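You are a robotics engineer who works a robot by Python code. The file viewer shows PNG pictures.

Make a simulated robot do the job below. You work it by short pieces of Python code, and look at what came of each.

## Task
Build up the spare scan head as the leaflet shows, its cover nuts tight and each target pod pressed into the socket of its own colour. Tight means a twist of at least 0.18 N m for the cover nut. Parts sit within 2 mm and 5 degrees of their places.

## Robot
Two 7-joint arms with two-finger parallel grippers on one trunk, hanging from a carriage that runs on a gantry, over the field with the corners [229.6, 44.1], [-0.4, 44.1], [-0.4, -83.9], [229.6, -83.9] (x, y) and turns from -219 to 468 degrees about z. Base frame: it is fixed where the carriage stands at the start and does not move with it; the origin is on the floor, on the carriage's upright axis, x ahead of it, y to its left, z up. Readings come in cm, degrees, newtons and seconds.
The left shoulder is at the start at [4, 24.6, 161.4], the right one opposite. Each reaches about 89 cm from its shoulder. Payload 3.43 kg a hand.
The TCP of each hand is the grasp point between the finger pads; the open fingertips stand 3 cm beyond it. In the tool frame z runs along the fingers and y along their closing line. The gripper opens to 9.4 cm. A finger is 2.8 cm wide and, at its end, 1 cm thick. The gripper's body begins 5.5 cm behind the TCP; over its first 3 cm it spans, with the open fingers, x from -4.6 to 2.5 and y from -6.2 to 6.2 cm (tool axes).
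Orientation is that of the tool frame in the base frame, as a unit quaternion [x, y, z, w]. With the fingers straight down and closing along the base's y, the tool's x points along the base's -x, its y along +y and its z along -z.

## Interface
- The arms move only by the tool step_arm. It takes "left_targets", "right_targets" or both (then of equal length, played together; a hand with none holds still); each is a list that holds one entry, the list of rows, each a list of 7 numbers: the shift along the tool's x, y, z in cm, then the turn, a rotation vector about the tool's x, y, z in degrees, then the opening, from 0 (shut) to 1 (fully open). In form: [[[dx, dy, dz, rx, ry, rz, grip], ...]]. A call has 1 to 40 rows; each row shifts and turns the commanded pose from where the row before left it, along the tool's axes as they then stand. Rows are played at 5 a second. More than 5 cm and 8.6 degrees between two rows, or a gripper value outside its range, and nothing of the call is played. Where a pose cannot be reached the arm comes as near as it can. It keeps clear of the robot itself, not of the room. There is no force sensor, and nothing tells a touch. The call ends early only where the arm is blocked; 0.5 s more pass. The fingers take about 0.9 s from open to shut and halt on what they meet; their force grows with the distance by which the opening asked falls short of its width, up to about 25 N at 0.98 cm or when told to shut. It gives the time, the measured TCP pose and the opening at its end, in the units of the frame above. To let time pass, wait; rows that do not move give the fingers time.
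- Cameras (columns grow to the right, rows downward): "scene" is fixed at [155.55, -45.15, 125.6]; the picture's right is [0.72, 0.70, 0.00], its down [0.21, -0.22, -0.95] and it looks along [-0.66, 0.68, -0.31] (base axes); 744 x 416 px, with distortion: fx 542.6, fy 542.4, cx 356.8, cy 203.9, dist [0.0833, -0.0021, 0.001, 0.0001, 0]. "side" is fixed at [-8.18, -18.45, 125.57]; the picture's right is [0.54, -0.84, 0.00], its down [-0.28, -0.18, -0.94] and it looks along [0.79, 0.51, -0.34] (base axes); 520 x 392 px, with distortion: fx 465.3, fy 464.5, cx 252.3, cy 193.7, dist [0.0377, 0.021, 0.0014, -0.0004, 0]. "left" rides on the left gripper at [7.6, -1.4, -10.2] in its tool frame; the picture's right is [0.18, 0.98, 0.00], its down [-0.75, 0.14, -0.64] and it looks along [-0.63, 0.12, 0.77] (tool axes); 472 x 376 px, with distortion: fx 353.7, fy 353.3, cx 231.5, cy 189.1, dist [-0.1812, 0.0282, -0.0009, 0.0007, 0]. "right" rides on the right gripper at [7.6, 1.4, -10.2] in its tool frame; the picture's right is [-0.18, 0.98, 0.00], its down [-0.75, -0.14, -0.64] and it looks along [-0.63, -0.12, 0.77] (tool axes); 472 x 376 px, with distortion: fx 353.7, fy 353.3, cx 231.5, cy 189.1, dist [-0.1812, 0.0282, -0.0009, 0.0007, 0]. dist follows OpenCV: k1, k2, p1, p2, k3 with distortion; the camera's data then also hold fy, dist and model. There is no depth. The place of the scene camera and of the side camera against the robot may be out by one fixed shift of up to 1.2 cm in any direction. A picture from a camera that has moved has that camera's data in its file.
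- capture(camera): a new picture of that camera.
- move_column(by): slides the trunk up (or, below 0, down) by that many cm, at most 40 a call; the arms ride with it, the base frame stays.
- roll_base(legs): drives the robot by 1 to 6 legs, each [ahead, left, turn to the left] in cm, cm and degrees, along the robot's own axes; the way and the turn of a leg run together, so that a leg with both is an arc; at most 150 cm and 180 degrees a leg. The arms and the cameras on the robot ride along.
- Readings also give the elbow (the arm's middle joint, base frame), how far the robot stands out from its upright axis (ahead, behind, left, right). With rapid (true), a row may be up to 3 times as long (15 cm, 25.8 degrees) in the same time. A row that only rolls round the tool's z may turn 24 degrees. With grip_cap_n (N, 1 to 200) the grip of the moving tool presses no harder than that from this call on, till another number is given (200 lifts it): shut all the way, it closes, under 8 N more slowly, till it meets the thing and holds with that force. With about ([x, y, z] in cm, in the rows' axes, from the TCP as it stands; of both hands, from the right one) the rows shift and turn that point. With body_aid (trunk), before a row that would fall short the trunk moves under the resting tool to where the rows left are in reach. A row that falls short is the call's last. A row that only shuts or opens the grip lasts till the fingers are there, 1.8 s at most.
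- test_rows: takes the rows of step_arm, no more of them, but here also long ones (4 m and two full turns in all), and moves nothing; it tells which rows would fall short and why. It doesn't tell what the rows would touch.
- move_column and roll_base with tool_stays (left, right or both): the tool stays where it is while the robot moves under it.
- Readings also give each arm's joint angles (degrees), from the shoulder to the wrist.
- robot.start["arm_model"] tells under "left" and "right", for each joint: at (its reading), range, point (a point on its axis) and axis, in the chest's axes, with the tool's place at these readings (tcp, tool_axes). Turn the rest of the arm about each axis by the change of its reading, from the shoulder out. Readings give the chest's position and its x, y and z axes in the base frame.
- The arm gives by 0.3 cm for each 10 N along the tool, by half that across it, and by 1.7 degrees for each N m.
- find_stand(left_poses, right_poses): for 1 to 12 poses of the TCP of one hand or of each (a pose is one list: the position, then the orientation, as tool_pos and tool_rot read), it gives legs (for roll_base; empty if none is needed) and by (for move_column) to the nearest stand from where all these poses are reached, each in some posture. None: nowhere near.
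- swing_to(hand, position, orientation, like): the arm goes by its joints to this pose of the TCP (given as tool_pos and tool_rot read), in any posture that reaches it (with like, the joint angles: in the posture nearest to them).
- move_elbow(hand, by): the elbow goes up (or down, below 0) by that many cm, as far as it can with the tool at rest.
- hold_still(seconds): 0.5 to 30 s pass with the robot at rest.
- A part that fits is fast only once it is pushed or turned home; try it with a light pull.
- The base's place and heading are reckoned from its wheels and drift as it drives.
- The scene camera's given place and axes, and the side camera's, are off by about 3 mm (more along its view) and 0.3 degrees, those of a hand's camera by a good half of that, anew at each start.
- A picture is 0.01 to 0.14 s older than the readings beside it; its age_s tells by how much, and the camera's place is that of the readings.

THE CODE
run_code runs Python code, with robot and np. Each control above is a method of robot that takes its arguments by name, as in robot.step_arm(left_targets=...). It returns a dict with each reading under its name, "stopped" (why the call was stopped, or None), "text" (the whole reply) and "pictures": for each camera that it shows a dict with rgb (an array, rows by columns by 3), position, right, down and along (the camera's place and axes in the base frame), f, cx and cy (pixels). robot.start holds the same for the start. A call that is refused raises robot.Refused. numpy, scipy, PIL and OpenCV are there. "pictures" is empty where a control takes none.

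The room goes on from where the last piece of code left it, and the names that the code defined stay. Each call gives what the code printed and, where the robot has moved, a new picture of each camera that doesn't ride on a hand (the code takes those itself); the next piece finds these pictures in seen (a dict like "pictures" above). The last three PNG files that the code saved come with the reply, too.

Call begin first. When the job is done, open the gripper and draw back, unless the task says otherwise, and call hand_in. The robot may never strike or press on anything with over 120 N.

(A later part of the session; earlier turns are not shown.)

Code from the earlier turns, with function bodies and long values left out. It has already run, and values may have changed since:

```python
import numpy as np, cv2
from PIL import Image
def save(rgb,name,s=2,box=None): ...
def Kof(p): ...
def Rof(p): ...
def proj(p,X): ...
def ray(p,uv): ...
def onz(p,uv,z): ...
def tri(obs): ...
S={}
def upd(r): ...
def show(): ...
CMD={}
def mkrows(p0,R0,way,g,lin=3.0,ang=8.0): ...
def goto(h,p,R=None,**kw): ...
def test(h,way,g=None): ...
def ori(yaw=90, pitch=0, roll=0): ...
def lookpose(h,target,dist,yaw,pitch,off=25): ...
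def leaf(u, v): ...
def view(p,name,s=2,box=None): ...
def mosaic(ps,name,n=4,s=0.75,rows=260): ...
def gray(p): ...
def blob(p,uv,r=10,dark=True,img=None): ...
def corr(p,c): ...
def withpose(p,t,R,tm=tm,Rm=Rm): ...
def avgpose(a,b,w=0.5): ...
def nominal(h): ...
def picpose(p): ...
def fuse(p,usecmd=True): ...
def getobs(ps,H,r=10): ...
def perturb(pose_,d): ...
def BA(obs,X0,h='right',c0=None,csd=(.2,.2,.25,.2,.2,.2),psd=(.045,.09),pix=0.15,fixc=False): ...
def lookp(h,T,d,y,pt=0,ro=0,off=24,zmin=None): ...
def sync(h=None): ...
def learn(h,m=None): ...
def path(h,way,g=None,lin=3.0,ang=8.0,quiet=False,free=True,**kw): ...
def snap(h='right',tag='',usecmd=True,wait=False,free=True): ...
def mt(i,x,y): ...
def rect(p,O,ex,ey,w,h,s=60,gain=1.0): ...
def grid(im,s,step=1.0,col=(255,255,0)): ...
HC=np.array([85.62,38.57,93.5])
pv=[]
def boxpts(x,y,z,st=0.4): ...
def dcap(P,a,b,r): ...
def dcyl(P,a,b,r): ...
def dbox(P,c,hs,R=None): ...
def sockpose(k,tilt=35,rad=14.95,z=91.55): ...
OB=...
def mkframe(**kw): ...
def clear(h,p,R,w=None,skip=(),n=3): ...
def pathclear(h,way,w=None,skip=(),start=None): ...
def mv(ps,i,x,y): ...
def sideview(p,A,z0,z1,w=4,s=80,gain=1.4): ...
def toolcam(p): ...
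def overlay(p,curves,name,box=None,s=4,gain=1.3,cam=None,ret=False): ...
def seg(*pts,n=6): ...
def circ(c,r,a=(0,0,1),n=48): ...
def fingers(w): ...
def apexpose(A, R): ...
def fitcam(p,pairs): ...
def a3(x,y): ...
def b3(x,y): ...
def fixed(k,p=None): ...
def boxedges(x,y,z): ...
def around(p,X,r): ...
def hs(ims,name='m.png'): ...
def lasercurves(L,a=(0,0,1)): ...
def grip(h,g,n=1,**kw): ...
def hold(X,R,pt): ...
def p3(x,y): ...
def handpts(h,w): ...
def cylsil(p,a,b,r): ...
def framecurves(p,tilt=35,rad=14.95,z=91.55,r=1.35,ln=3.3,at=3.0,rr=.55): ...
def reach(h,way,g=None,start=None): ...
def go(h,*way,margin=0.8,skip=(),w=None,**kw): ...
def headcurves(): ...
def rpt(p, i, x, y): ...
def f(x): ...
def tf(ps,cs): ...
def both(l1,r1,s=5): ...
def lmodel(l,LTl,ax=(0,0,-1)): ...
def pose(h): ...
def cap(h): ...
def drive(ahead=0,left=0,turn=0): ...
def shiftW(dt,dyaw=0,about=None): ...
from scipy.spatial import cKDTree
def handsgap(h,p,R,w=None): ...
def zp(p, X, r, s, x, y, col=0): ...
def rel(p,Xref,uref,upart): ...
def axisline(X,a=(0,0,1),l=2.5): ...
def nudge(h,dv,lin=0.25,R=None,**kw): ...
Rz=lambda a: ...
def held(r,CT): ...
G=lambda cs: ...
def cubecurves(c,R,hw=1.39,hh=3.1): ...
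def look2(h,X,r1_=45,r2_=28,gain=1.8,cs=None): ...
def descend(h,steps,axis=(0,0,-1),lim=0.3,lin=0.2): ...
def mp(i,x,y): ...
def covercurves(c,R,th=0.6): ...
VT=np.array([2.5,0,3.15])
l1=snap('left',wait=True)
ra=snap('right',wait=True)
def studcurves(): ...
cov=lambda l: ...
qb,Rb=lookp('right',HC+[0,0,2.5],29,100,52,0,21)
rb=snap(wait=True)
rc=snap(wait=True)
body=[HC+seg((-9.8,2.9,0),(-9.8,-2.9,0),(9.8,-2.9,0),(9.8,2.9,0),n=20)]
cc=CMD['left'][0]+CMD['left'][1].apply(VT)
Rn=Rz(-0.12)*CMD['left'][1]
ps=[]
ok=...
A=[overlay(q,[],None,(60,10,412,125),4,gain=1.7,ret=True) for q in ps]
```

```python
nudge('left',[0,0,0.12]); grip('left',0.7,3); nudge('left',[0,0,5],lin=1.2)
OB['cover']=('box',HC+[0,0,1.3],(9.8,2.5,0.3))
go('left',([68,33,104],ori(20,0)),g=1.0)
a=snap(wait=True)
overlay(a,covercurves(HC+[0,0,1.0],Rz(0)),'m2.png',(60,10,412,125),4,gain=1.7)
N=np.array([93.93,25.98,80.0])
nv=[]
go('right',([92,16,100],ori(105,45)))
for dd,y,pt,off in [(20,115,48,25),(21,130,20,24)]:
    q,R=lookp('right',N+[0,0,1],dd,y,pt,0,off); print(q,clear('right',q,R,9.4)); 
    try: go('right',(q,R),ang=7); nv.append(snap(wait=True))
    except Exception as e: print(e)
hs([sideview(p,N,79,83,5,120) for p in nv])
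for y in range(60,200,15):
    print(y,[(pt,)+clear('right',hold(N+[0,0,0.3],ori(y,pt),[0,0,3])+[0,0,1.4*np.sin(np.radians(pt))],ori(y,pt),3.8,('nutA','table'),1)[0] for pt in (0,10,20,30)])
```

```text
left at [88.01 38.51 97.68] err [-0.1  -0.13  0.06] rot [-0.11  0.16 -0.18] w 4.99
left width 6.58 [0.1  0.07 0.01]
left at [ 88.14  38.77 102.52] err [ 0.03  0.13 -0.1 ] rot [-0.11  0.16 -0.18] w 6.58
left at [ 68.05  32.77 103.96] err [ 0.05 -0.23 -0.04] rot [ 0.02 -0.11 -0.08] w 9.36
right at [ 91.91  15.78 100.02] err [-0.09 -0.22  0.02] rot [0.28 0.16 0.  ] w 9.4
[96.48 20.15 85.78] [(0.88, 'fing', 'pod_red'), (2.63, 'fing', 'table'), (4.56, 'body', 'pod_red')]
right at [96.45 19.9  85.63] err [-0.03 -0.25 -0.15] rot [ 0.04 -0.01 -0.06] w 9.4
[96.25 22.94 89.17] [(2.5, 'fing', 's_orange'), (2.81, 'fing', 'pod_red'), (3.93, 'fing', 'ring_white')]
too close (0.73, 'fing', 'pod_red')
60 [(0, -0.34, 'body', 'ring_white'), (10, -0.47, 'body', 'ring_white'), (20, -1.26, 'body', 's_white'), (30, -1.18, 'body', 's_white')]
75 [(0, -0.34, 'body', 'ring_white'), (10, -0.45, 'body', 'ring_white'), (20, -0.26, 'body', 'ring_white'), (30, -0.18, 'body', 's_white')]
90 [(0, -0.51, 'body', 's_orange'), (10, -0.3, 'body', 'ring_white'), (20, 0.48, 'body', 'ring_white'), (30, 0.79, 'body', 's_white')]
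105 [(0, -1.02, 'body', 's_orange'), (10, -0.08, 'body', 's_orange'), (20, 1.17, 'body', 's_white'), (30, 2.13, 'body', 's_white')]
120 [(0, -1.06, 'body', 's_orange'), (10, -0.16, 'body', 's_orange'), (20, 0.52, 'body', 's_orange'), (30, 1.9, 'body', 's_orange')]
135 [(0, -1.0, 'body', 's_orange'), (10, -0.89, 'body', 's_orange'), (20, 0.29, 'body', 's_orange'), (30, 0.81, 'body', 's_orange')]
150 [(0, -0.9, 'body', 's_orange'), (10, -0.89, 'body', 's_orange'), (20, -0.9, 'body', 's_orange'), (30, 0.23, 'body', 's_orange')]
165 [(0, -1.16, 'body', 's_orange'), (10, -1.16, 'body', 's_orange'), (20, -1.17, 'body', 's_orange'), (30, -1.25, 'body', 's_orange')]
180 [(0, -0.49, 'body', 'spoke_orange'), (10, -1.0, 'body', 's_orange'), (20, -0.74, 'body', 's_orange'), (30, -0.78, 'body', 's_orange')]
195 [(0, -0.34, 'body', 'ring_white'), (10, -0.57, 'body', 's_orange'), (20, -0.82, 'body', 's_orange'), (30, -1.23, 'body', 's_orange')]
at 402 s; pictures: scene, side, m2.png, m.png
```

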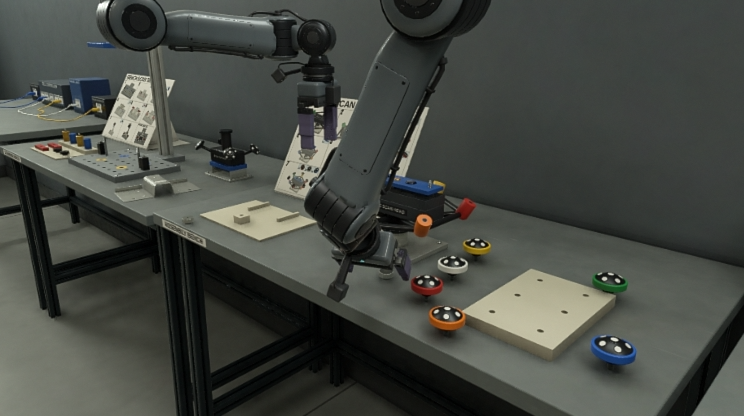

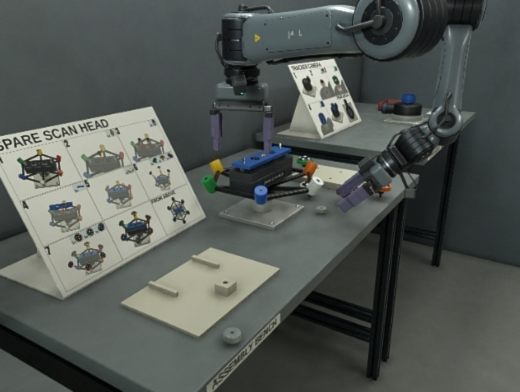

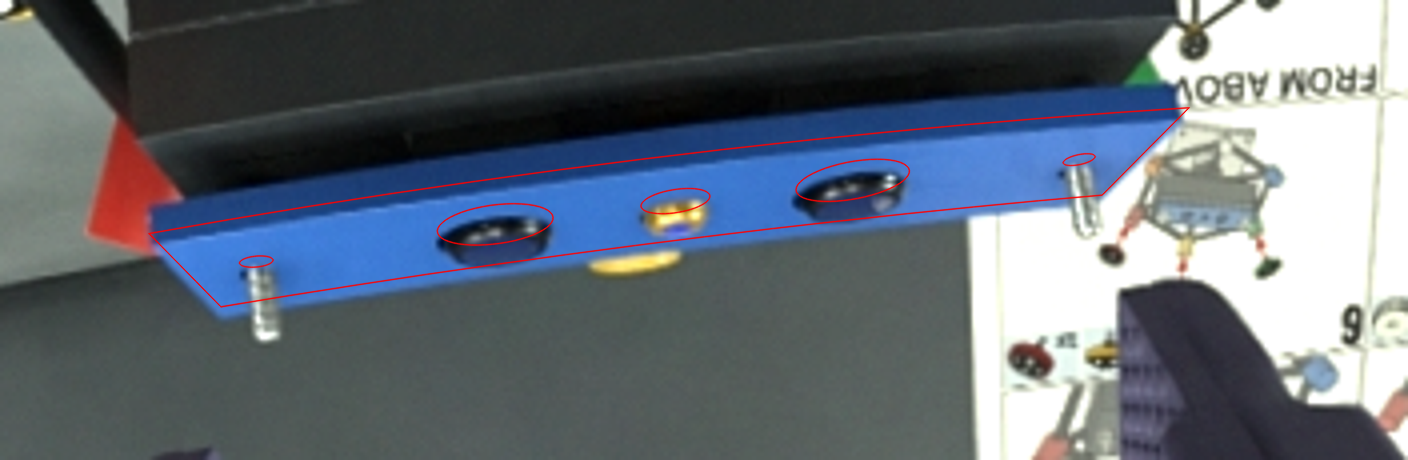

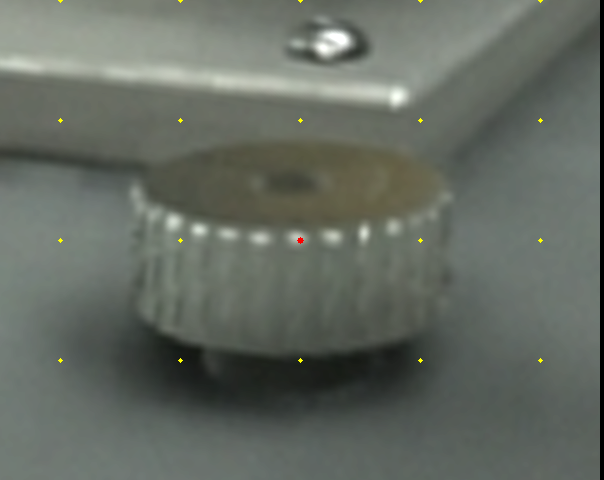

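```python
grip('right',0.42,3)
def nutcurves(c,a=(0,0,1)):
    c=np.array(c,float); a=np.array(a,float)
    return [circ(c+a*z,r,a) for z,r in[(0,.75),(0.47,1.32),(1.5,1.32),(1.5,.3)]]
print(tri([(nv[0],proj(nv[0],N+[0,0,1]+np.array([0,0,0.49])+(-0.08)*np.array([0.97,0.26,0]))[0]),mv(pv,0,145,162),mv(pv,2,20,692)]))
N=np.array([93.88,26.0,80.0])
Rg=ori(110,24); fw=np.array([np.cos(np.radians(110)),np.sin(np.radians(110)),0]); zt=Rg.apply([0,0,1])
pg=apexpose(N-0.7*fw+[0,0,0.14],Rg); print(pg,clear('right',pg,Rg,3.9,('nutA','table')))
go('right',(pg-4.5*zt,Rg),ang=6); a=snap(wait=True)
go('right',(pg-2.2*zt,Rg),lin=1,skip=('nutA',)); b=snap(wait=True)
hs([overlay(q,nutcurves(N),None,around(q,N+[0,0,1],70),5,ret=True) for q in(a,b)])
```

```text
right width 3.92 [-0.05 -0.19 -0.1 ]
(array([93.89, 25.9 , 81.52]), [[-0.2, 0.2], [0.2, -0.4], [-0.1, 0.2]])
[94.1  25.4  83.45] [(1.17, 'body', 's_orange'), (1.54, 'body', 's_white'), (2.06, 'body', 'ring_white')]
right at [94.67 23.81 87.58] err [-0.06  0.13  0.02] rot [-0.1  -0.24 -0.15] w 3.92
right at [94.26 24.59 85.41] err [-0.15  0.03 -0.05] rot [ 0.07 -0.2  -0.22] w 3.92
at 407 s; pictures: scene, side, m.png
```

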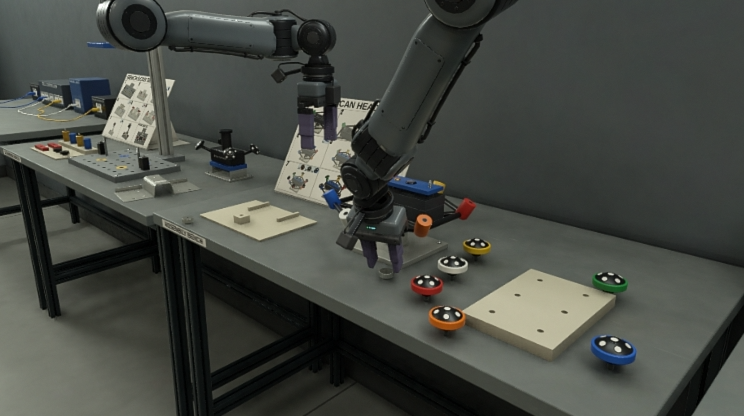

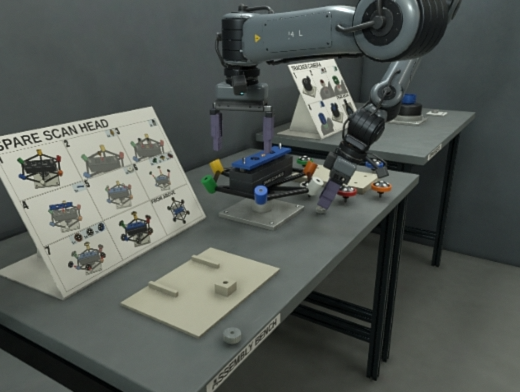

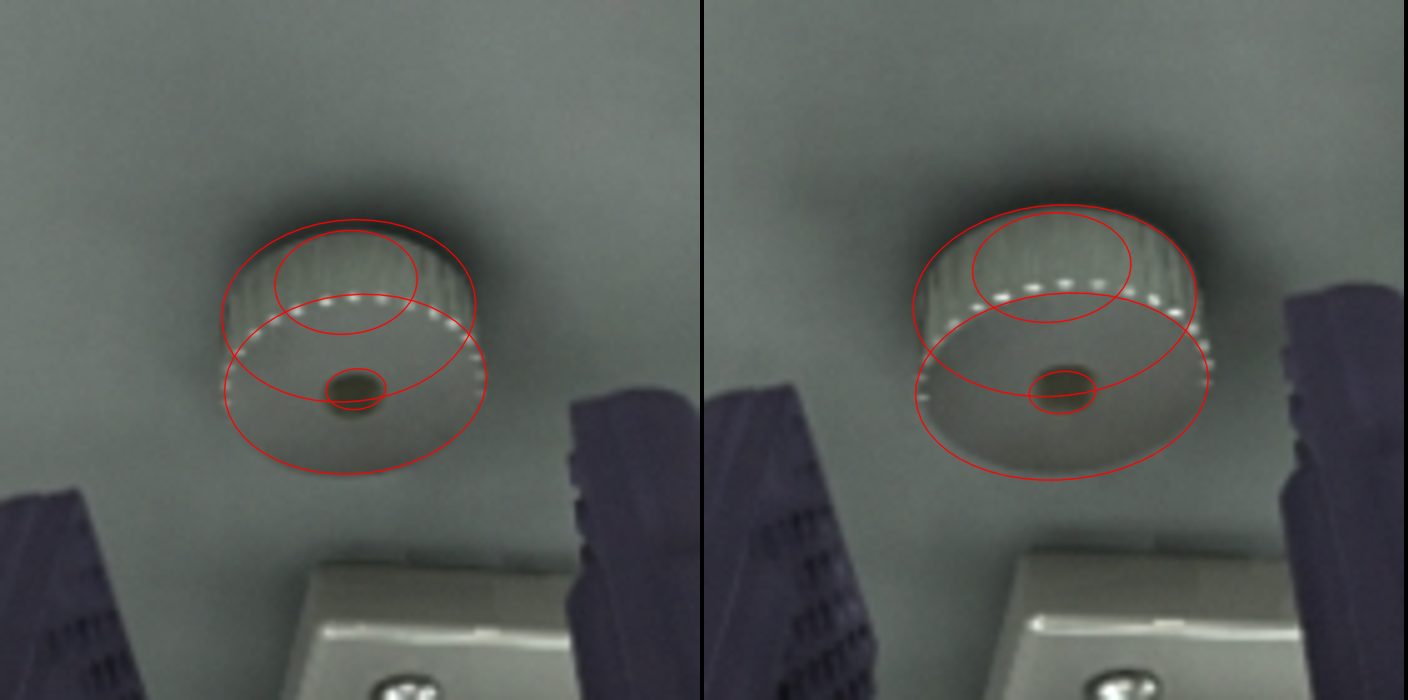

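```python
go('right',(pg,Rg),lin=0.8,skip=('nutA','table')); snap(wait=True)
grip('right',0.0,2,grip_cap_n=6); grip('right',0.0,1,grip_cap_n=12)
OB.pop('nutA')
N2=np.array([94.0,17.0,80.0]); dv=N2-N
go('right',(pg+[0,0,0.35],Rg,0.3),(pg+dv+[0,0,0.35],Rg,1.2),skip=('table',))
go('right',(pg+dv+[0,0,0.0],Rg),lin=0.15,skip=('table',)); grip('right',0.42,3)
go('right',(pg+dv+[0,0,4],Rg),lin=1.2,skip=('table',))
Rg=ori(100,0)
go('right',(N2+[0,-1,9],Rg)); a=snap(wait=True)
go('right',(N2+[0,0,5.6],Rg),lin=1.2); b=snap(wait=True)
print(clear('right',N2+[0,0,3.3],Rg,3.9,('table',)))
hs([overlay(q,nutcurves(N2),None,around(q,N2+[0,0,1],70),5,ret=True) for q in(a,b)])
```

```text
right at [94.09 25.18 83.48] err [-0.01 -0.22  0.03] rot [-0.01 -0.16 -0.04] w 3.92
right width 2.57 [ 0.01 -0.19  0.02]
right width 2.53 [ 0.01 -0.19  0.02]
right at [94.28 16.48 83.65] err [ 0.06  0.08 -0.15] rot [-0.03 -0.15 -0.14] w 2.52
right at [94.27 16.54 83.48] err [0.05 0.14 0.03] rot [-0.01 -0.16 -0.04] w 2.52
right width 3.93 [-0.01  0.07  0.02]
right at [94.18 16.45 87.48] err [-0.04  0.05  0.03] rot [-0.15  0.18  0.2 ] w 3.93
right at [93.82 16.02 88.95] err [-0.18  0.02 -0.05] rot [-0.09  0.07  0.14] w 3.93
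right at [93.98 16.91 85.62] err [-0.02 -0.09  0.02] rot [-0.16 -0.01  0.14] w 3.93
[(2.74, 'body', 's_white'), (4.75, 'body', 'ring_blue'), (4.75, 'body', 'ring_white')]
at 420 s; pictures: scene, side, m.png
```

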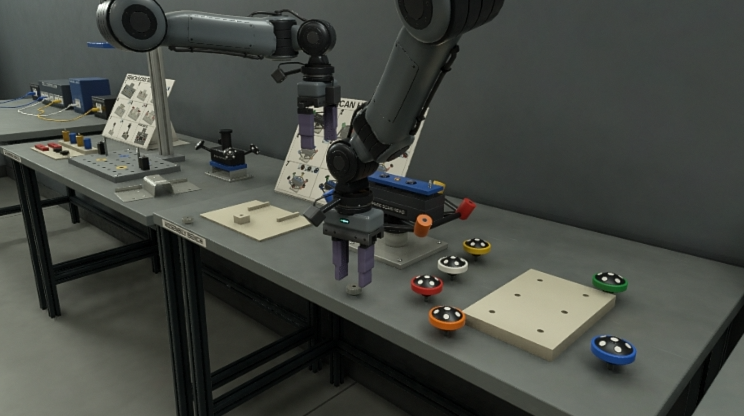

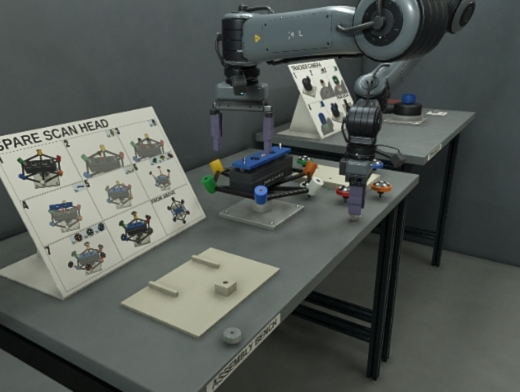

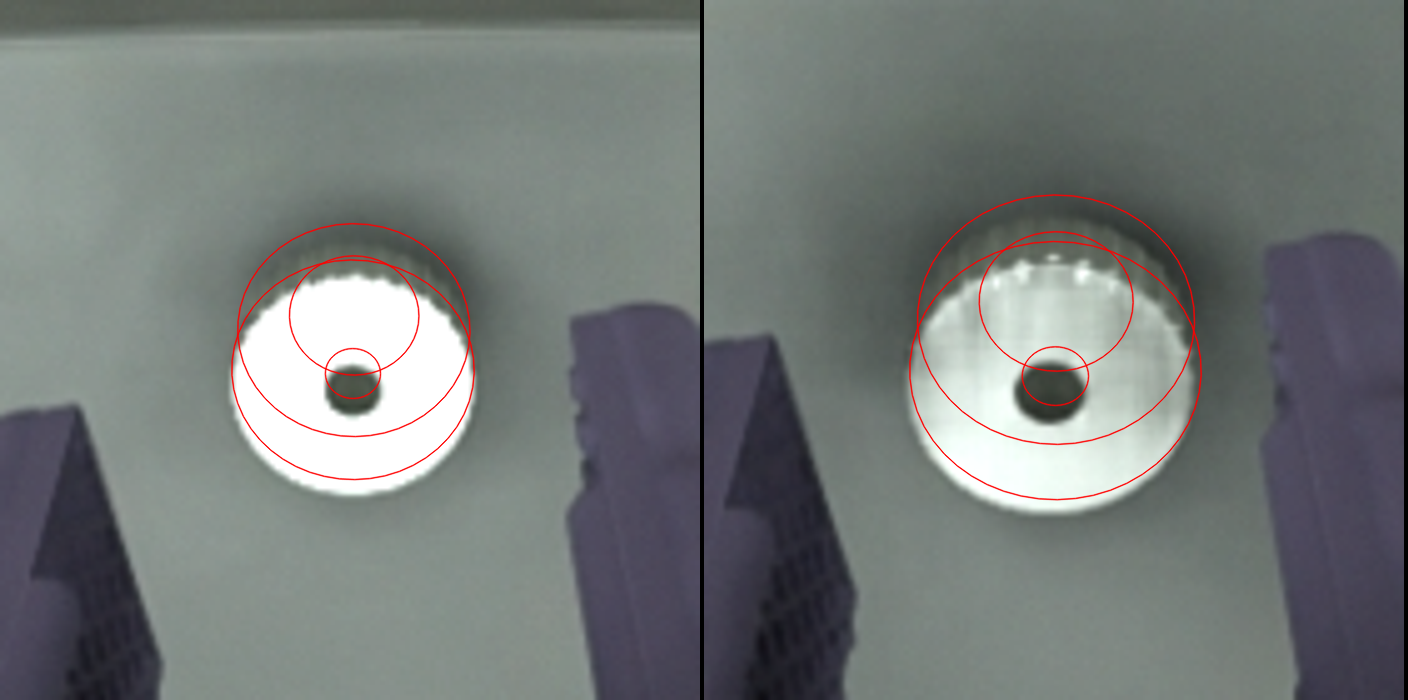

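```python
Xa=onz(a,zp(a,N2+[0,0,1],70,5,353,390),81.5); Xb=onz(b,zp(b,N2+[0,0,1],70,5,1050,393,1),81.5); print(Xa,Xb)
N2=np.r_[(Xa+Xb)[:2]/2,80.0]
go('right',(N2+[0,0,3.35],Rg),lin=0.7,skip=('table',)); a=snap(wait=True)
grip('right',0.0,2,grip_cap_n=6); grip('right',0.0,1,grip_cap_n=14); b=snap(free=False)
go('right',(N2+[0,0,4.5],Rg),lin=0.7,skip=('table',)); c=snap(wait=True)
NT=np.array([0,0,3.35])
hs([overlay(q,nutcurves(NT,(0,0,-1)),None,around(toolcam(q),NT-[0,0,1],55),4.2,cam=toolcam(q),ret=True) for q in(a,b,c)])
SR=HC+[8.38,0,0]; SL=HC+[-8.38,0,0]
base=[([94,17,103],Rg),(SR+[0,0,8],Rg),(SR+[0,0,6],Rg)]
for seq in ([140,180,220,250,270,290],[60,20,-20,-50,-70,-90,-110]):
    print(reach('right',base+[(SR+[0,0,6],ori(y,0)) for y in seq]))
```

```text
[94.  17.2 81.5] [94.05 17.18 81.5 ]
right at [93.98 17.22 83.36] err [-0.04  0.03  0.01] rot [-0.16 -0.01  0.14] w 3.93
right width 2.48 [-0.06  0.08  0.01]
right width 2.47 [-0.06  0.08  0.01]
right at [94.   17.13 84.48] err [-0.02 -0.06 -0.02] rot [-0.09  0.07  0.14] w 2.46
(True, 'every row is in reach')
(True, 'every row is in reach')
at 426 s; pictures: scene, side, m.png
```

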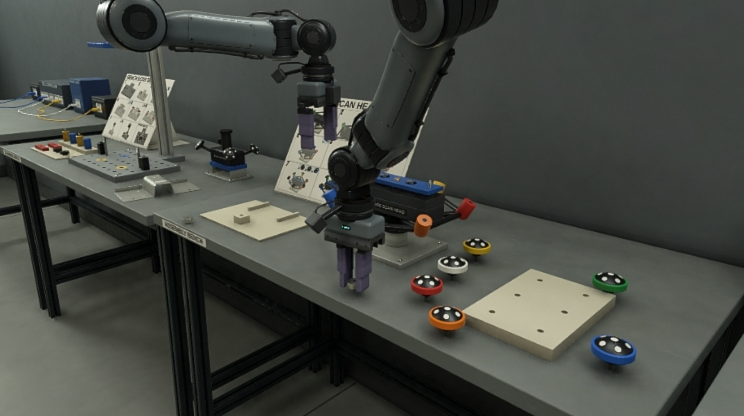

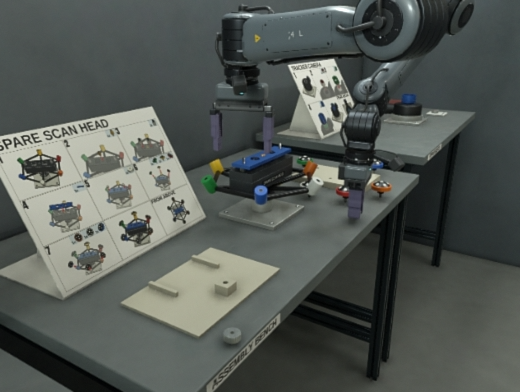

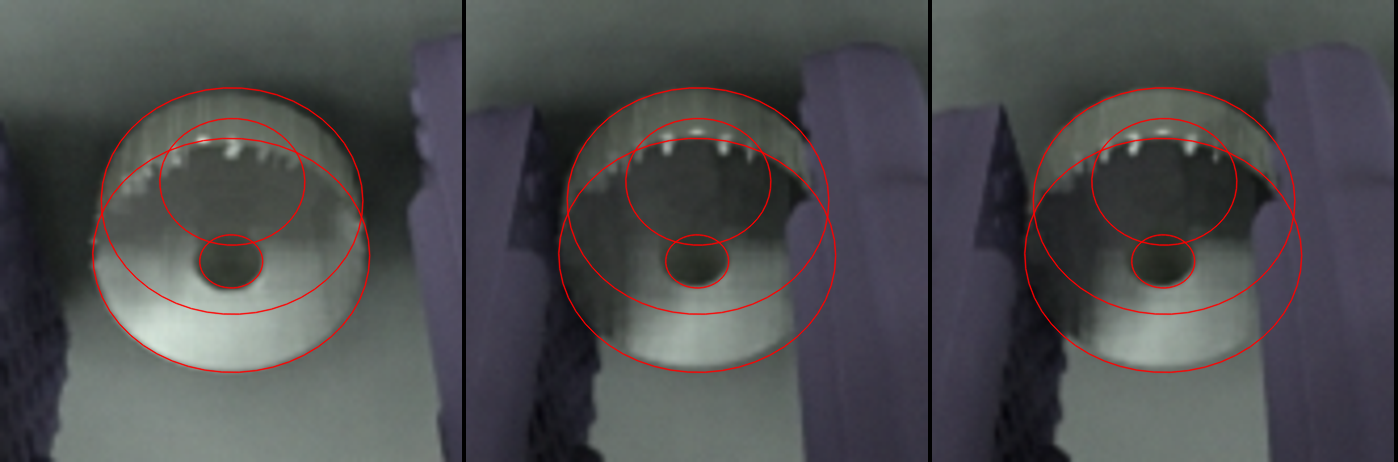

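```python
NT=np.array([0.03,0,3.35]); Ri=ori(240,0)
go('right',([94,17,103],Rg),lin=2)
go('right',(SR+[0,-4,9],ori(170,0)),(hold(SR+[0,0,5.5],Ri,NT),Ri),lin=2,ang=8); snap(wait=True)
go('right',(hold(SR+[0,0,3.5],Ri,NT),Ri),lin=0.7,margin=0.3); r1=snap(wait=True)
def lview(h,T,y,pt=45,dd=25,off=25): return lookp(h,T,dd,y,pt,0,off)
qa,Ra=lview('left',SR+[0,0,3],5); qm,Rm_=lview('left',SR+[0,0,3],42,dd=27); qb,Rb=lview('left',SR+[0,0,3],78)
print([round(handsgap('left',*x),1) for x in((qa,Ra),(qm,Rm_),(qb,Rb))])
go('left',([76,36,105],ori(10,35)),(qa,Ra),ang=7); la=snap('left',wait=True)
go('left',(qm,Rm_),(qb,Rb),ang=7); lb=snap('left',wait=True)
def studc(S_): return [circ(S_+[0,0,1.7],.3),circ(S_+[0,0,2.9],.28),seg(S_+[0,0,1.7],S_+[0,0,5])]
T=SR+[0,0,3]
hs([overlay(q,tf(r1['fused'],nutcurves(NT,(0,0,-1)))[:2]+G(studc(SR)),None,around(q,T,30),11,gain=1.6,ret=True) for q in(la,lb)])
print(r1['fused'][0],S['right_joint angles'])
```

```text
right at [ 93.84  17.14 103.15] err [-0.16  0.14  0.15] rot [0.15 0.18 0.23] w 2.46
right at [ 94.14  38.39 102.2 ] err [ 0.16 -0.15 -0.15] rot [-0.07  0.36  0.16] w 2.46
right at [ 93.97  38.56 100.42] err [-0.02  0.02  0.07] rot [ 0.36  0.07 -0.1 ] w 2.46
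[np.float64(4.1), np.float64(5.2), np.float64(4.7)]
left at [ 83.13  37.   103.18] err [-0.18 -0.09 -0.16] rot [0.11 0.04 0.13] w 9.36
left at [ 92.19  27.97 103.37] err [-0.1   0.06  0.03] rot [ 0.01  0.18 -0.32] w 9.36
[ 93.99  38.53 100.39] [50.6, 24.9, -89.4, 74.5, -62.2, -29.2, -17.7]
at 442 s; pictures: scene, side, m.png
```

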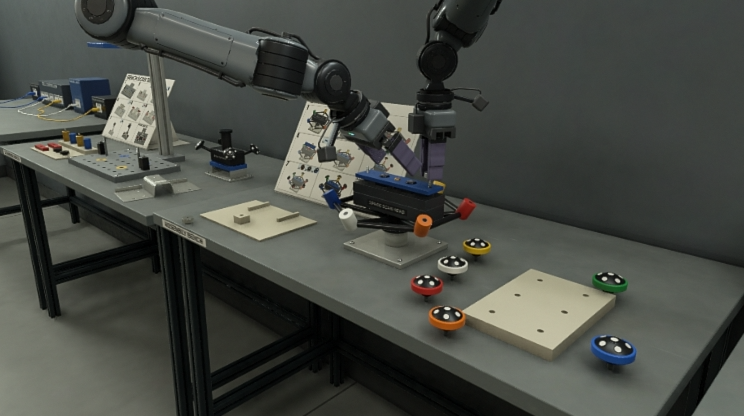

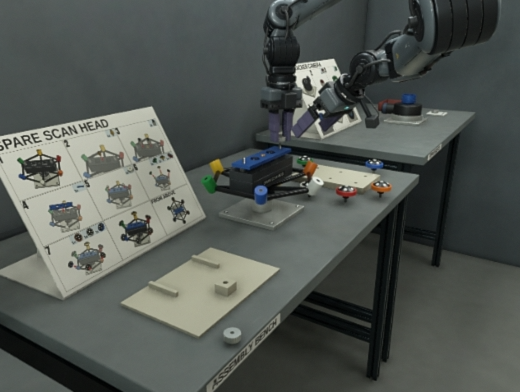

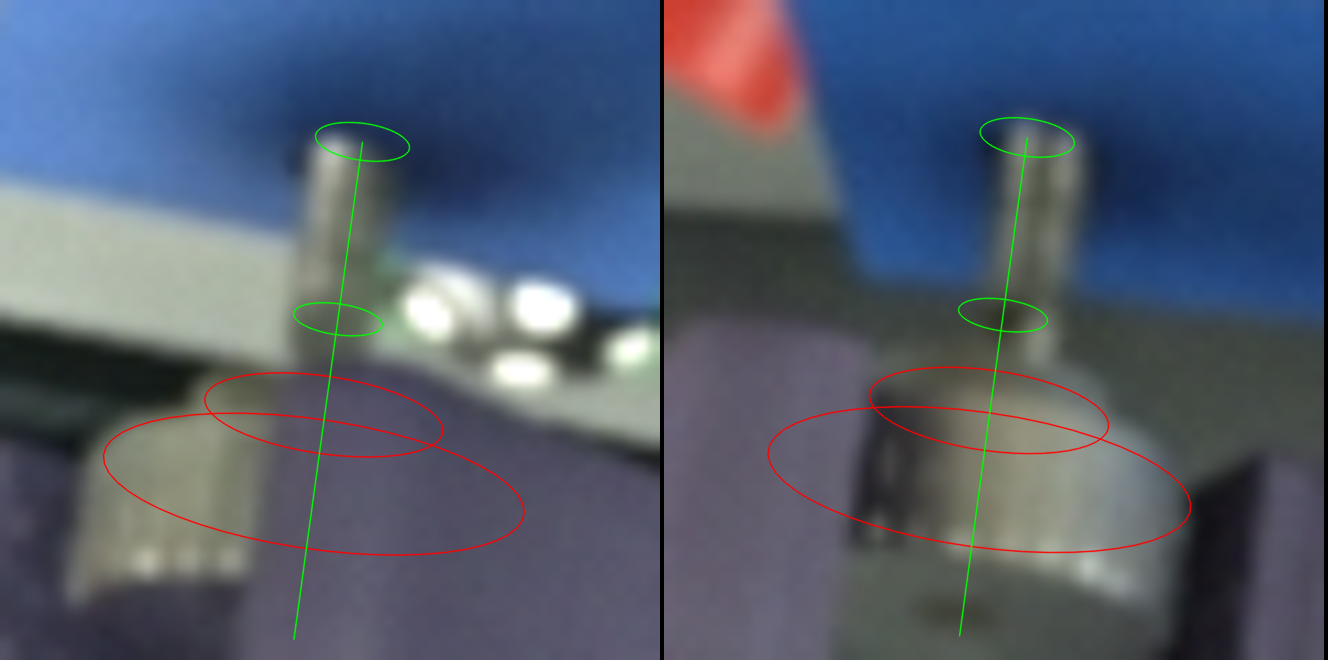

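```python
nudge('right',[-0.11,0.06,-0.3]); ps=[snap('left',free=False)]
for i in range(4):
    ok=descend('right',[0.25],lin=0.12,lim=0.17); ps.append(snap('left',free=False))
    if not ok: break
hs([overlay(q,[],None,around(lb,T,25),5.5,gain=1.6,ret=True) for q in ps])
```

```text
right at [ 93.84  38.67 100.03] err [-0.04  0.07 -0.03] rot [ 0.26  0.05 -0.08] w 2.46
  z [94.02 38.66 99.89] lag 0.08 lat [0.14 0.06 0.  ] w 2.46
  z [93.97 38.56 99.57] lag 0.01 lat [ 0.09 -0.04  0.  ] w 2.46
  z [93.88 38.59 99.37] lag 0.06 lat [ 0.   -0.01  0.  ] w 2.46
  z [93.88 38.62 99.11] lag 0.05 lat [0.   0.02 0.  ] w 2.47
at 446 s; pictures: scene, side, m.png
```

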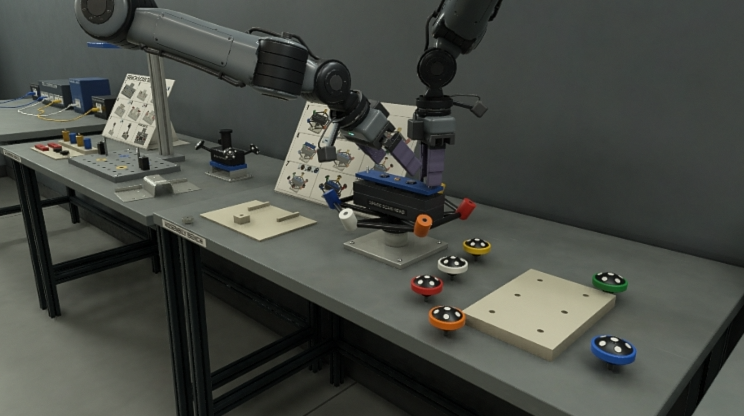

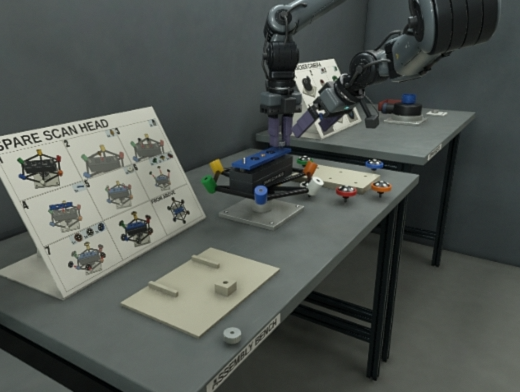

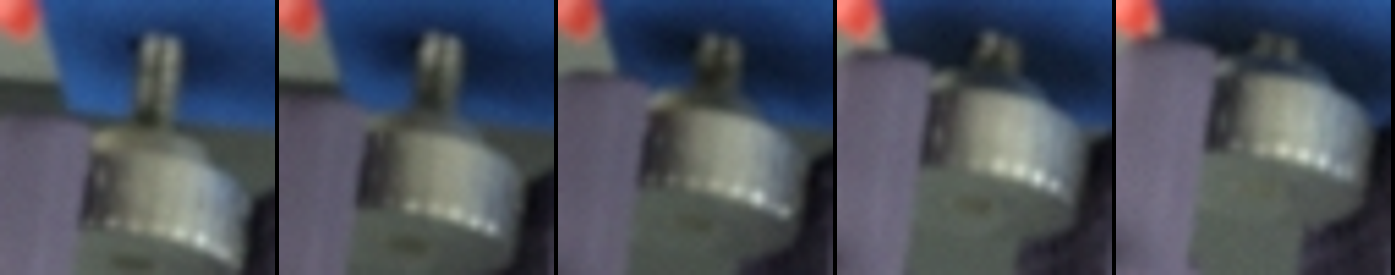

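```python
ps=[]
for i in range(4):
    ok=descend('right',[0.18],lin=0.1,lim=0.17); ps.append(snap('left',free=False))
    if not ok: break
hs([overlay(q,[],None,around(lb,T-[0,0,.8],25),6.5,gain=1.6,ret=True) for q in ps])
```

```text
z [93.88 38.62 99.1 ] lag 0.22 lat [0.   0.02 0.  ] w 2.46
at 446 s; pictures: scene, side, m.png
```

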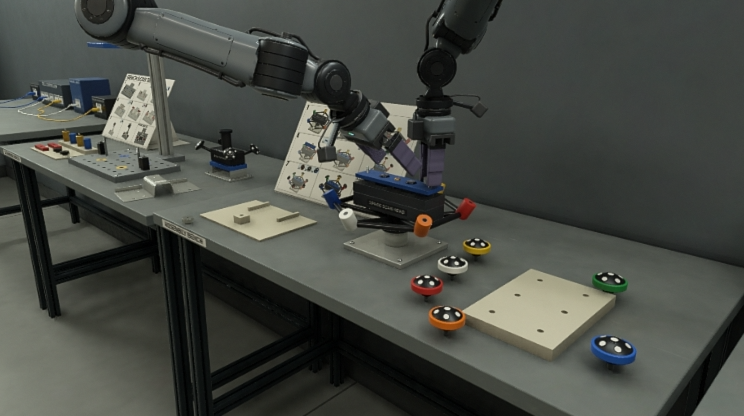

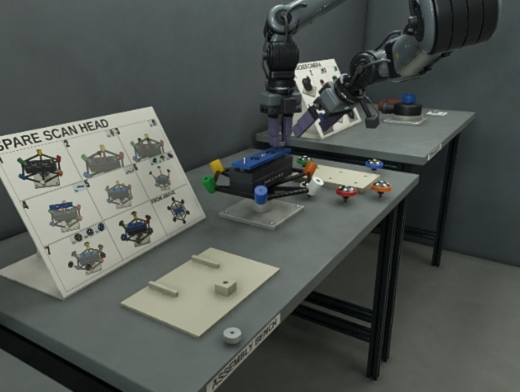

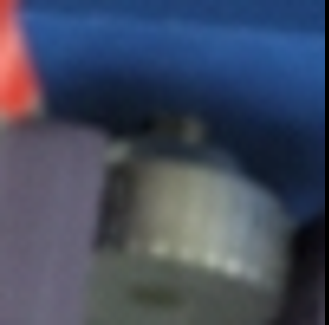

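```python
qo,Ro=lview('left',SR+[0,0,2],62,pt=52,dd=31,off=27)
print(qo,min(cKDTree(qo+Ro.apply(np.vstack(list(handpts('left',9.4).values())))).query(CMD['right'][0]+ori(y,0).apply(np.vstack(list(handpts('right',3.5).values()))))[0].min() for y in range(0,360,15)))
go('left',(qo,Ro),ang=7); lo=snap('left',wait=True)
def yawof(R): 
    x=-R.apply([1,0,0]); return np.degrees(np.arctan2(x[1],x[0]))
def turn(h,deg,dz=0,step=8,pt=None,verbose=True):
    # clockwise from above for deg>0, about the vertical through the nut
    p0,R0_=CMD[h]; c=p0+R0_.apply(NT if pt is None else pt); n=max(1,int(np.ceil(abs(deg)/step)))
    way=[]
    for i in range(1,n+1):
        Rn=Rz(-deg*i/n)*R0_; way.append((c+[0,0,dz*i/n]-Rn.apply(NT if pt is None else pt),Rn))
    ok=path(h,way,ang=step+0.5,free=False,quiet=True)
    p,R=pose(h); e=np.degrees((R*CMD[h][1].inv()).as_rotvec())
    if verbose: print('yaw %.0f z %.2f'%(yawof(R),p[2]),'err',p-CMD[h][0],'rot',e,'w',S[h+'_gripper_width'],'j',S[h+'_joint angles'][4:])
    return ok
ps=[lo]; own=[snap('right',free=False)]
for i in range(4):
    turn('right',60,dz=-0.01); ps.append(snap('left',free=False)); own.append(snap('right',free=False))
def strip(ps,T,r,s,name,gain=1.6,cam=None): hs([overlay(q,[],None,around(cam or ps[0],T,r),s,gain=gain,ret=True) for q in ps],name)
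strip(ps,SR+[0,0,2.3],22,6.2,'m.png'); strip(own,NT-[0,0,1.2],42,3.3,'m2.png',cam=toolcam(own[0]))
```

```text
[ 86.8   22.5  101.31] 8.122890346055083
left at [ 86.82  22.54 101.2 ] err [ 0.02  0.04 -0.11] rot [-0.09  0.19  0.03] w 9.36
yaw -180 z 99.09 err [ 0.03 -0.03  0.22] rot [ 0.05 -0.05  0.14] w 2.46 j [-65.2, -38.8, 31.3]
yaw 120 z 99.07 err [ 0.01 -0.08  0.21] rot [-0.13  0.05  0.12] w 2.46 j [-67.7, -49.2, 81.5]
yaw 60 z 98.95 err [-0.03 -0.08  0.1 ] rot [-0.28  0.2   0.28] w 2.46 j [-67.7, -61.9, 127.5]
yaw 0 z 98.92 err [-0.06 -0.03  0.08] rot [-0.17  0.05  0.25] w 2.46 j [-45.0, -79.3, 150.1]
at 456 s; pictures: scene, side, m.png, m2.png
```

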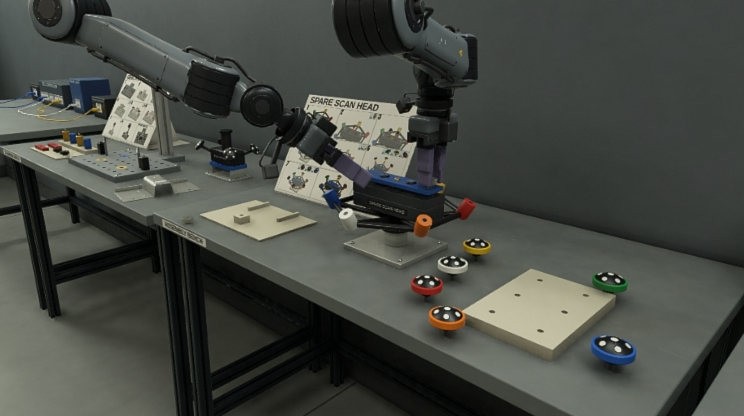

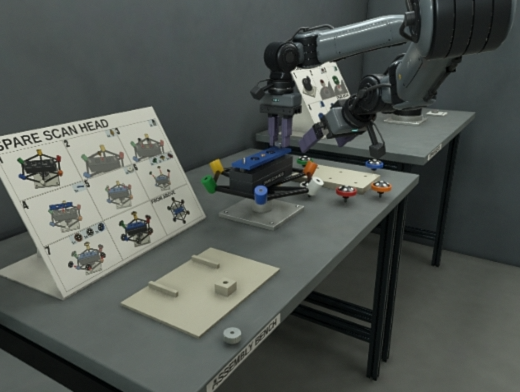

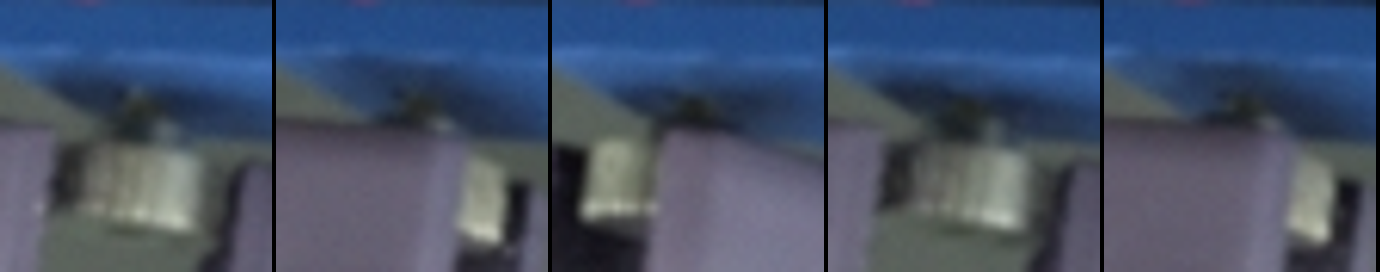

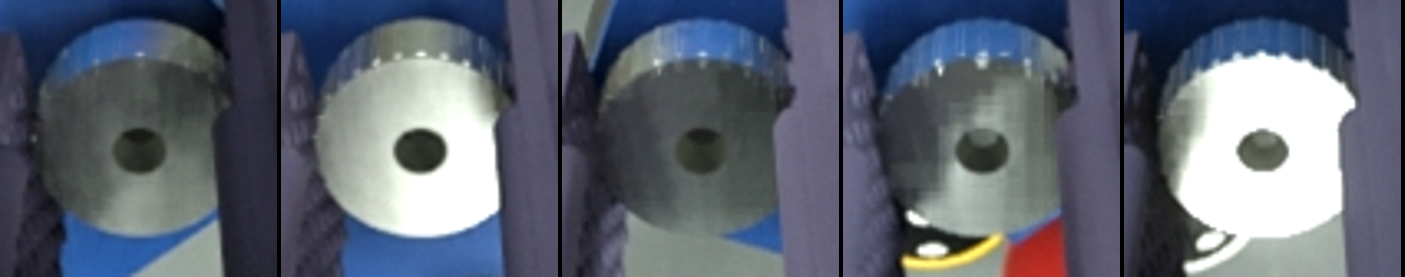

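```python
def rewind(h,deg,cap_=14,gopen=0.38):
    grip(h,gopen,2)
    turn(h,-deg,step=8)
    grip(h,0.0,2,grip_cap_n=cap_)
rewind('right',240)
ps=[snap('left',free=False)]; own=[snap('right',free=False)]
for i in range(4):
    turn('right',60,dz=-0.04); ps.append(snap('left',free=False)); own.append(snap('right',free=False))
strip(ps,SR+[0,0,2.3],22,6.2,'m.png'); strip(own,NT-[0,0,1.2],42,3.3,'m2.png',cam=toolcam(own[0]))
```

```text
right width 3.56 [-0.05 -0.16 -0.08]
yaw -120 z 98.81 err [ 0.03 -0.14 -0.03] rot [0.26 0.05 0.28] w 3.56 j [-62.4, -33.5, -24.6]
right width 2.47 [0.02 0.08 0.21]
yaw -180 z 99.03 err [0.06 0.   0.23] rot [0.17 0.07 0.14] w 2.47 j [-66.0, -43.0, 27.0]
yaw 120 z 98.90 err [ 0.19 -0.07  0.14] rot [-0.15 -0.21  0.43] w 2.47 j [-68.0, -55.2, 75.2]
yaw 60 z 98.87 err [ 0.11 -0.07  0.15] rot [-0.24  0.36  0.28] w 2.47 j [-63.5, -68.6, 117.1]
yaw 0 z 98.80 err [-0.08 -0.03  0.12] rot [-0.05  0.39  0.14] w 2.47 j [-41.5, -79.3, 146.4]
at 473 s; pictures: scene, side, m.png, m2.png
```

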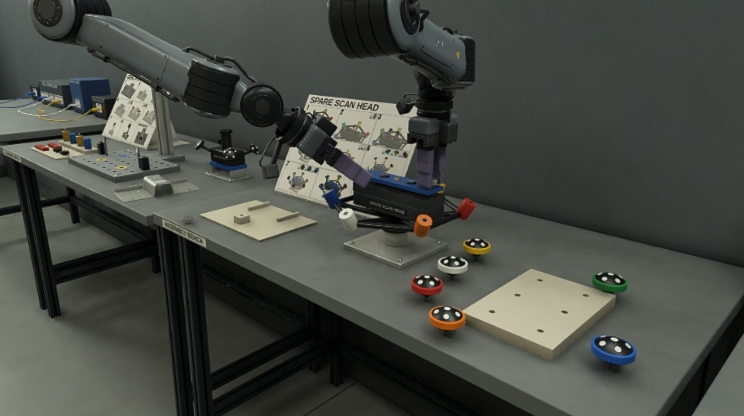

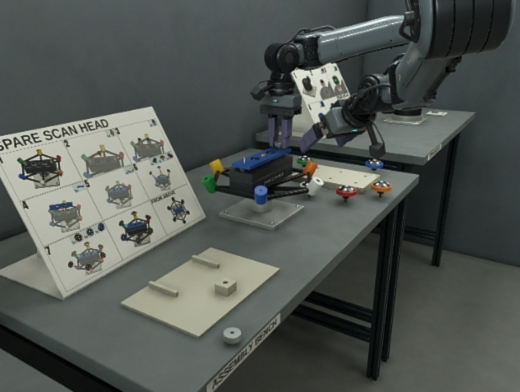

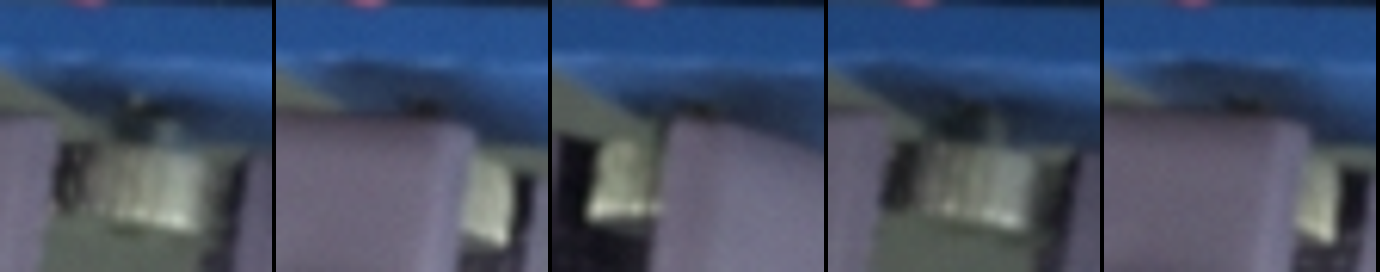

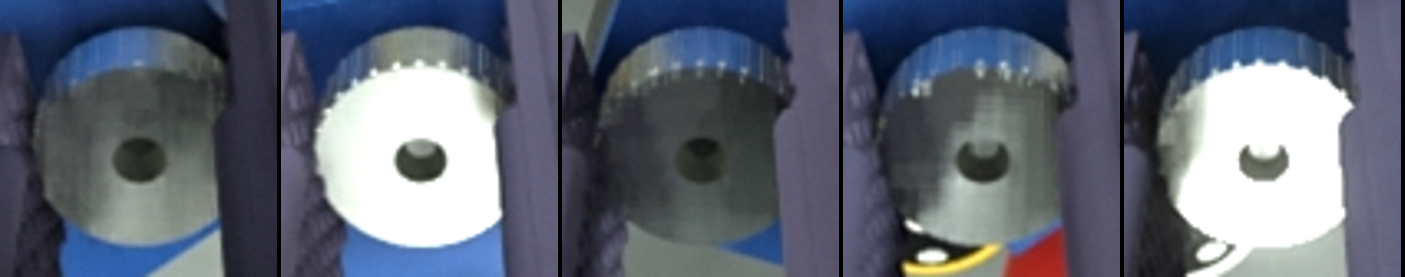

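```python
LP=[];OWN=[]
for k in range(2):
    rewind('right',240)
    LP.append(snap('left',free=False)); OWN.append(snap('right',free=False))
    for i in range(4):
        turn('right',60,dz=-0.015)
        if i==2: LP.append(snap('left',free=False))
        if i in(1,3): OWN.append(snap('right',free=False))
strip([lo]+LP,SR+[0,0,2.3],22,6.2,'m.png'); strip(OWN,NT-[0,0,1.2],42,2.7,'m2.png',cam=toolcam(own[0]))
```

```text
right width 3.55 [ 0.03 -0.15 -0.09]
yaw -120 z 98.54 err [ 0.04 -0.13 -0.14] rot [0.11 0.09 0.12] w 3.55 j [-61.2, -32.2, -23.9]
right width 2.47 [-0.01 -0.11 -0.14]
yaw 180 z 98.44 err [-0.09  0.08 -0.23] rot [ 0.05 -0.05 -0.21] w 2.47 j [-64.9, -42.7, 26.3]
yaw 120 z 98.43 err [-0.07  0.09 -0.22] rot [ 0.23 -0.03  0.02] w 2.47 j [-66.2, -53.7, 75.2]
yaw 60 z 98.50 err [ 0.01  0.01 -0.14] rot [ 0.19  0.08 -0.13] w 2.47 j [-61.9, -67.4, 117.7]
yaw 0 z 98.49 err [ 0.02 -0.   -0.13] rot [0.06 0.16 0.14] w 2.47 j [-42.0, -78.1, 148.0]
right width 3.54 [ 0.06 -0.05 -0.11]
yaw -120 z 98.66 err [0.02 0.03 0.04] rot [0.21 0.15 0.02] w 3.54 j [-61.9, -33.0, -24.2]
right width 2.48 [-0.01  0.05  0.03]
yaw 180 z 98.64 err [0.02 0.   0.03] rot [ 0.17  0.3  -0.21] w 2.48 j [-65.1, -42.5, 26.7]
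yaw 120 z 98.62 err [-0.01 -0.04  0.03] rot [-0.19 -0.05 -0.08] w 2.48 j [-67.0, -54.7, 74.9]
yaw 60 z 98.55 err [-0.03 -0.06 -0.03] rot [-0.02  0.22 -0.39] w 2.48 j [-62.3, -68.2, 117.2]
yaw -0 z 98.53 err [-0.07 -0.   -0.03] rot [-0.05  0.05 -0.21] w 2.48 j [-40.8, -78.8, 146.7]
at 507 s; pictures: scene, side, m.png, m2.png
```

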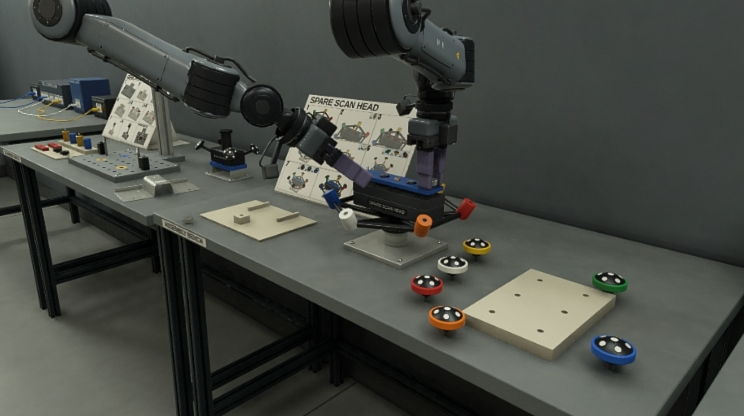

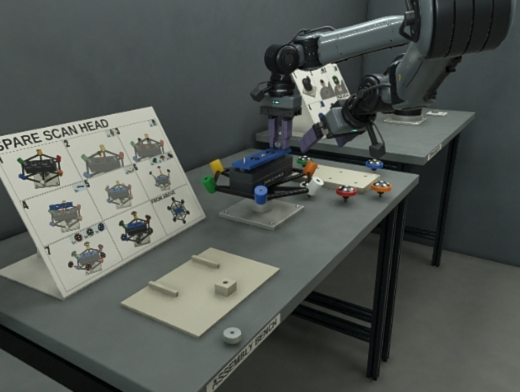

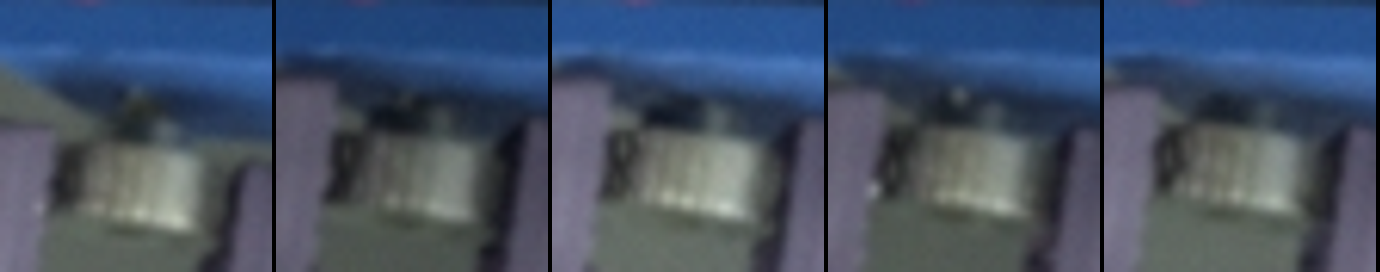

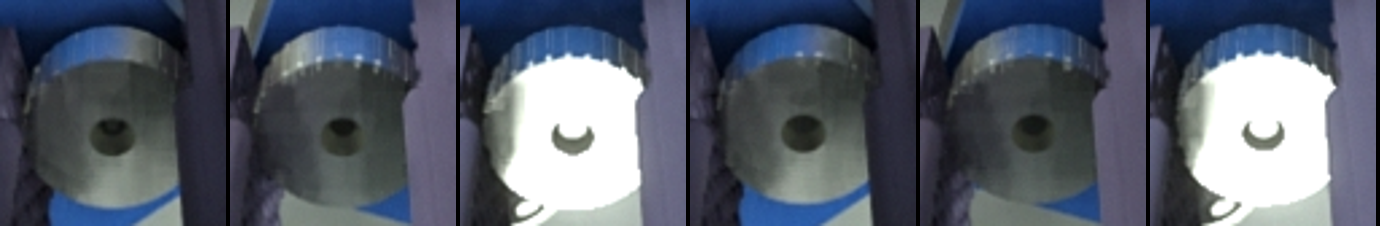

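```python
def unwrap(p,zt=None,s=4):
    tc=toolcam(p); th=np.radians(np.linspace(-60,60,120*s+1)); 
    zs=np.linspace(-0.25,1.1,40)
    if zt is None: zt=2.0
    X=np.array([[1.3*np.cos(t),1.3*np.sin(t),zt+z] for z in zs for t in th])
    uv=proj(tc,X).reshape(len(zs),len(th),2).astype(np.float32)
    im=cv2.remap(p['rgb'],uv[...,0],uv[...,1],cv2.INTER_CUBIC).astype(float).mean(2)
    hp=im-cv2.GaussianBlur(im,(0,0),sigmaX=20,sigmaY=0.1)
    return np.clip(128+hp*6,0,255).astype(np.uint8)
rewind('right',240)
own=[snap('right',free=False)]; ps=[snap('left',free=False)]
for i in range(9):
    turn('right',25 if i<8 else 40,dz=-0.005); own.append(snap('right',free=False))
    if i==6: ps.append(snap('left',free=False))
U=np.vstack([np.pad(unwrap(q),((0,3),(0,0))) for q in own]); save(np.dstack([U]*3),'m2.png',2)
strip([lo]+LP[-2:]+ps,SR+[0,0,2.3],22,6.2,'m.png')
```

```text
right width 3.55 [-0.05  0.02 -0.  ]
yaw -120 z 98.52 err [ 0.1   0.06 -0.04] rot [ 0.16 -0.01 -0.13] w 3.55 j [-61.5, -32.5, -24.1]
right width 2.48 [ 0.07  0.08 -0.05]
yaw -145 z 98.51 err [ 0.13  0.04 -0.05] rot [-0.02  0.16 -0.17] w 2.47 j [-62.8, -35.6, -2.3]
yaw -170 z 98.50 err [ 0.14 -0.02 -0.05] rot [0.27 0.09 0.23] w 2.47 j [-64.3, -40.2, 18.5]
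yaw 165 z 98.49 err [ 0.13 -0.08 -0.06] rot [ 0.28 -0.08 -0.15] w 2.47 j [-65.5, -45.0, 39.3]
yaw 140 z 98.40 err [-0.02 -0.14 -0.14] rot [ 0.14  0.16 -0.11] w 2.47 j [-66.4, -49.8, 59.6]
yaw 115 z 98.39 err [-0.08 -0.17 -0.15] rot [ 0.13  0.02 -0.23] w 2.47 j [-66.7, -54.1, 80.5]
yaw 90 z 98.45 err [-0.04 -0.22 -0.08] rot [ 0.15  0.14 -0.14] w 2.47 j [-66.0, -59.8, 98.7]
yaw 65 z 98.45 err [-0.1  -0.2  -0.08] rot [-0.23  0.1  -0.14] w 2.47 j [-63.8, -66.3, 115.3]
yaw 40 z 98.42 err [-0.18 -0.14 -0.1 ] rot [-0.28  0.34  0.37] w 2.47 j [-59.4, -71.3, 130.5]
yaw -0 z 98.50 err [-0.16  0.01 -0.02] rot [-0.05  0.28 -0.21] w 2.47 j [-42.7, -78.4, 148.7]
at 527 s; pictures: scene, side, m2.png, m.png
```

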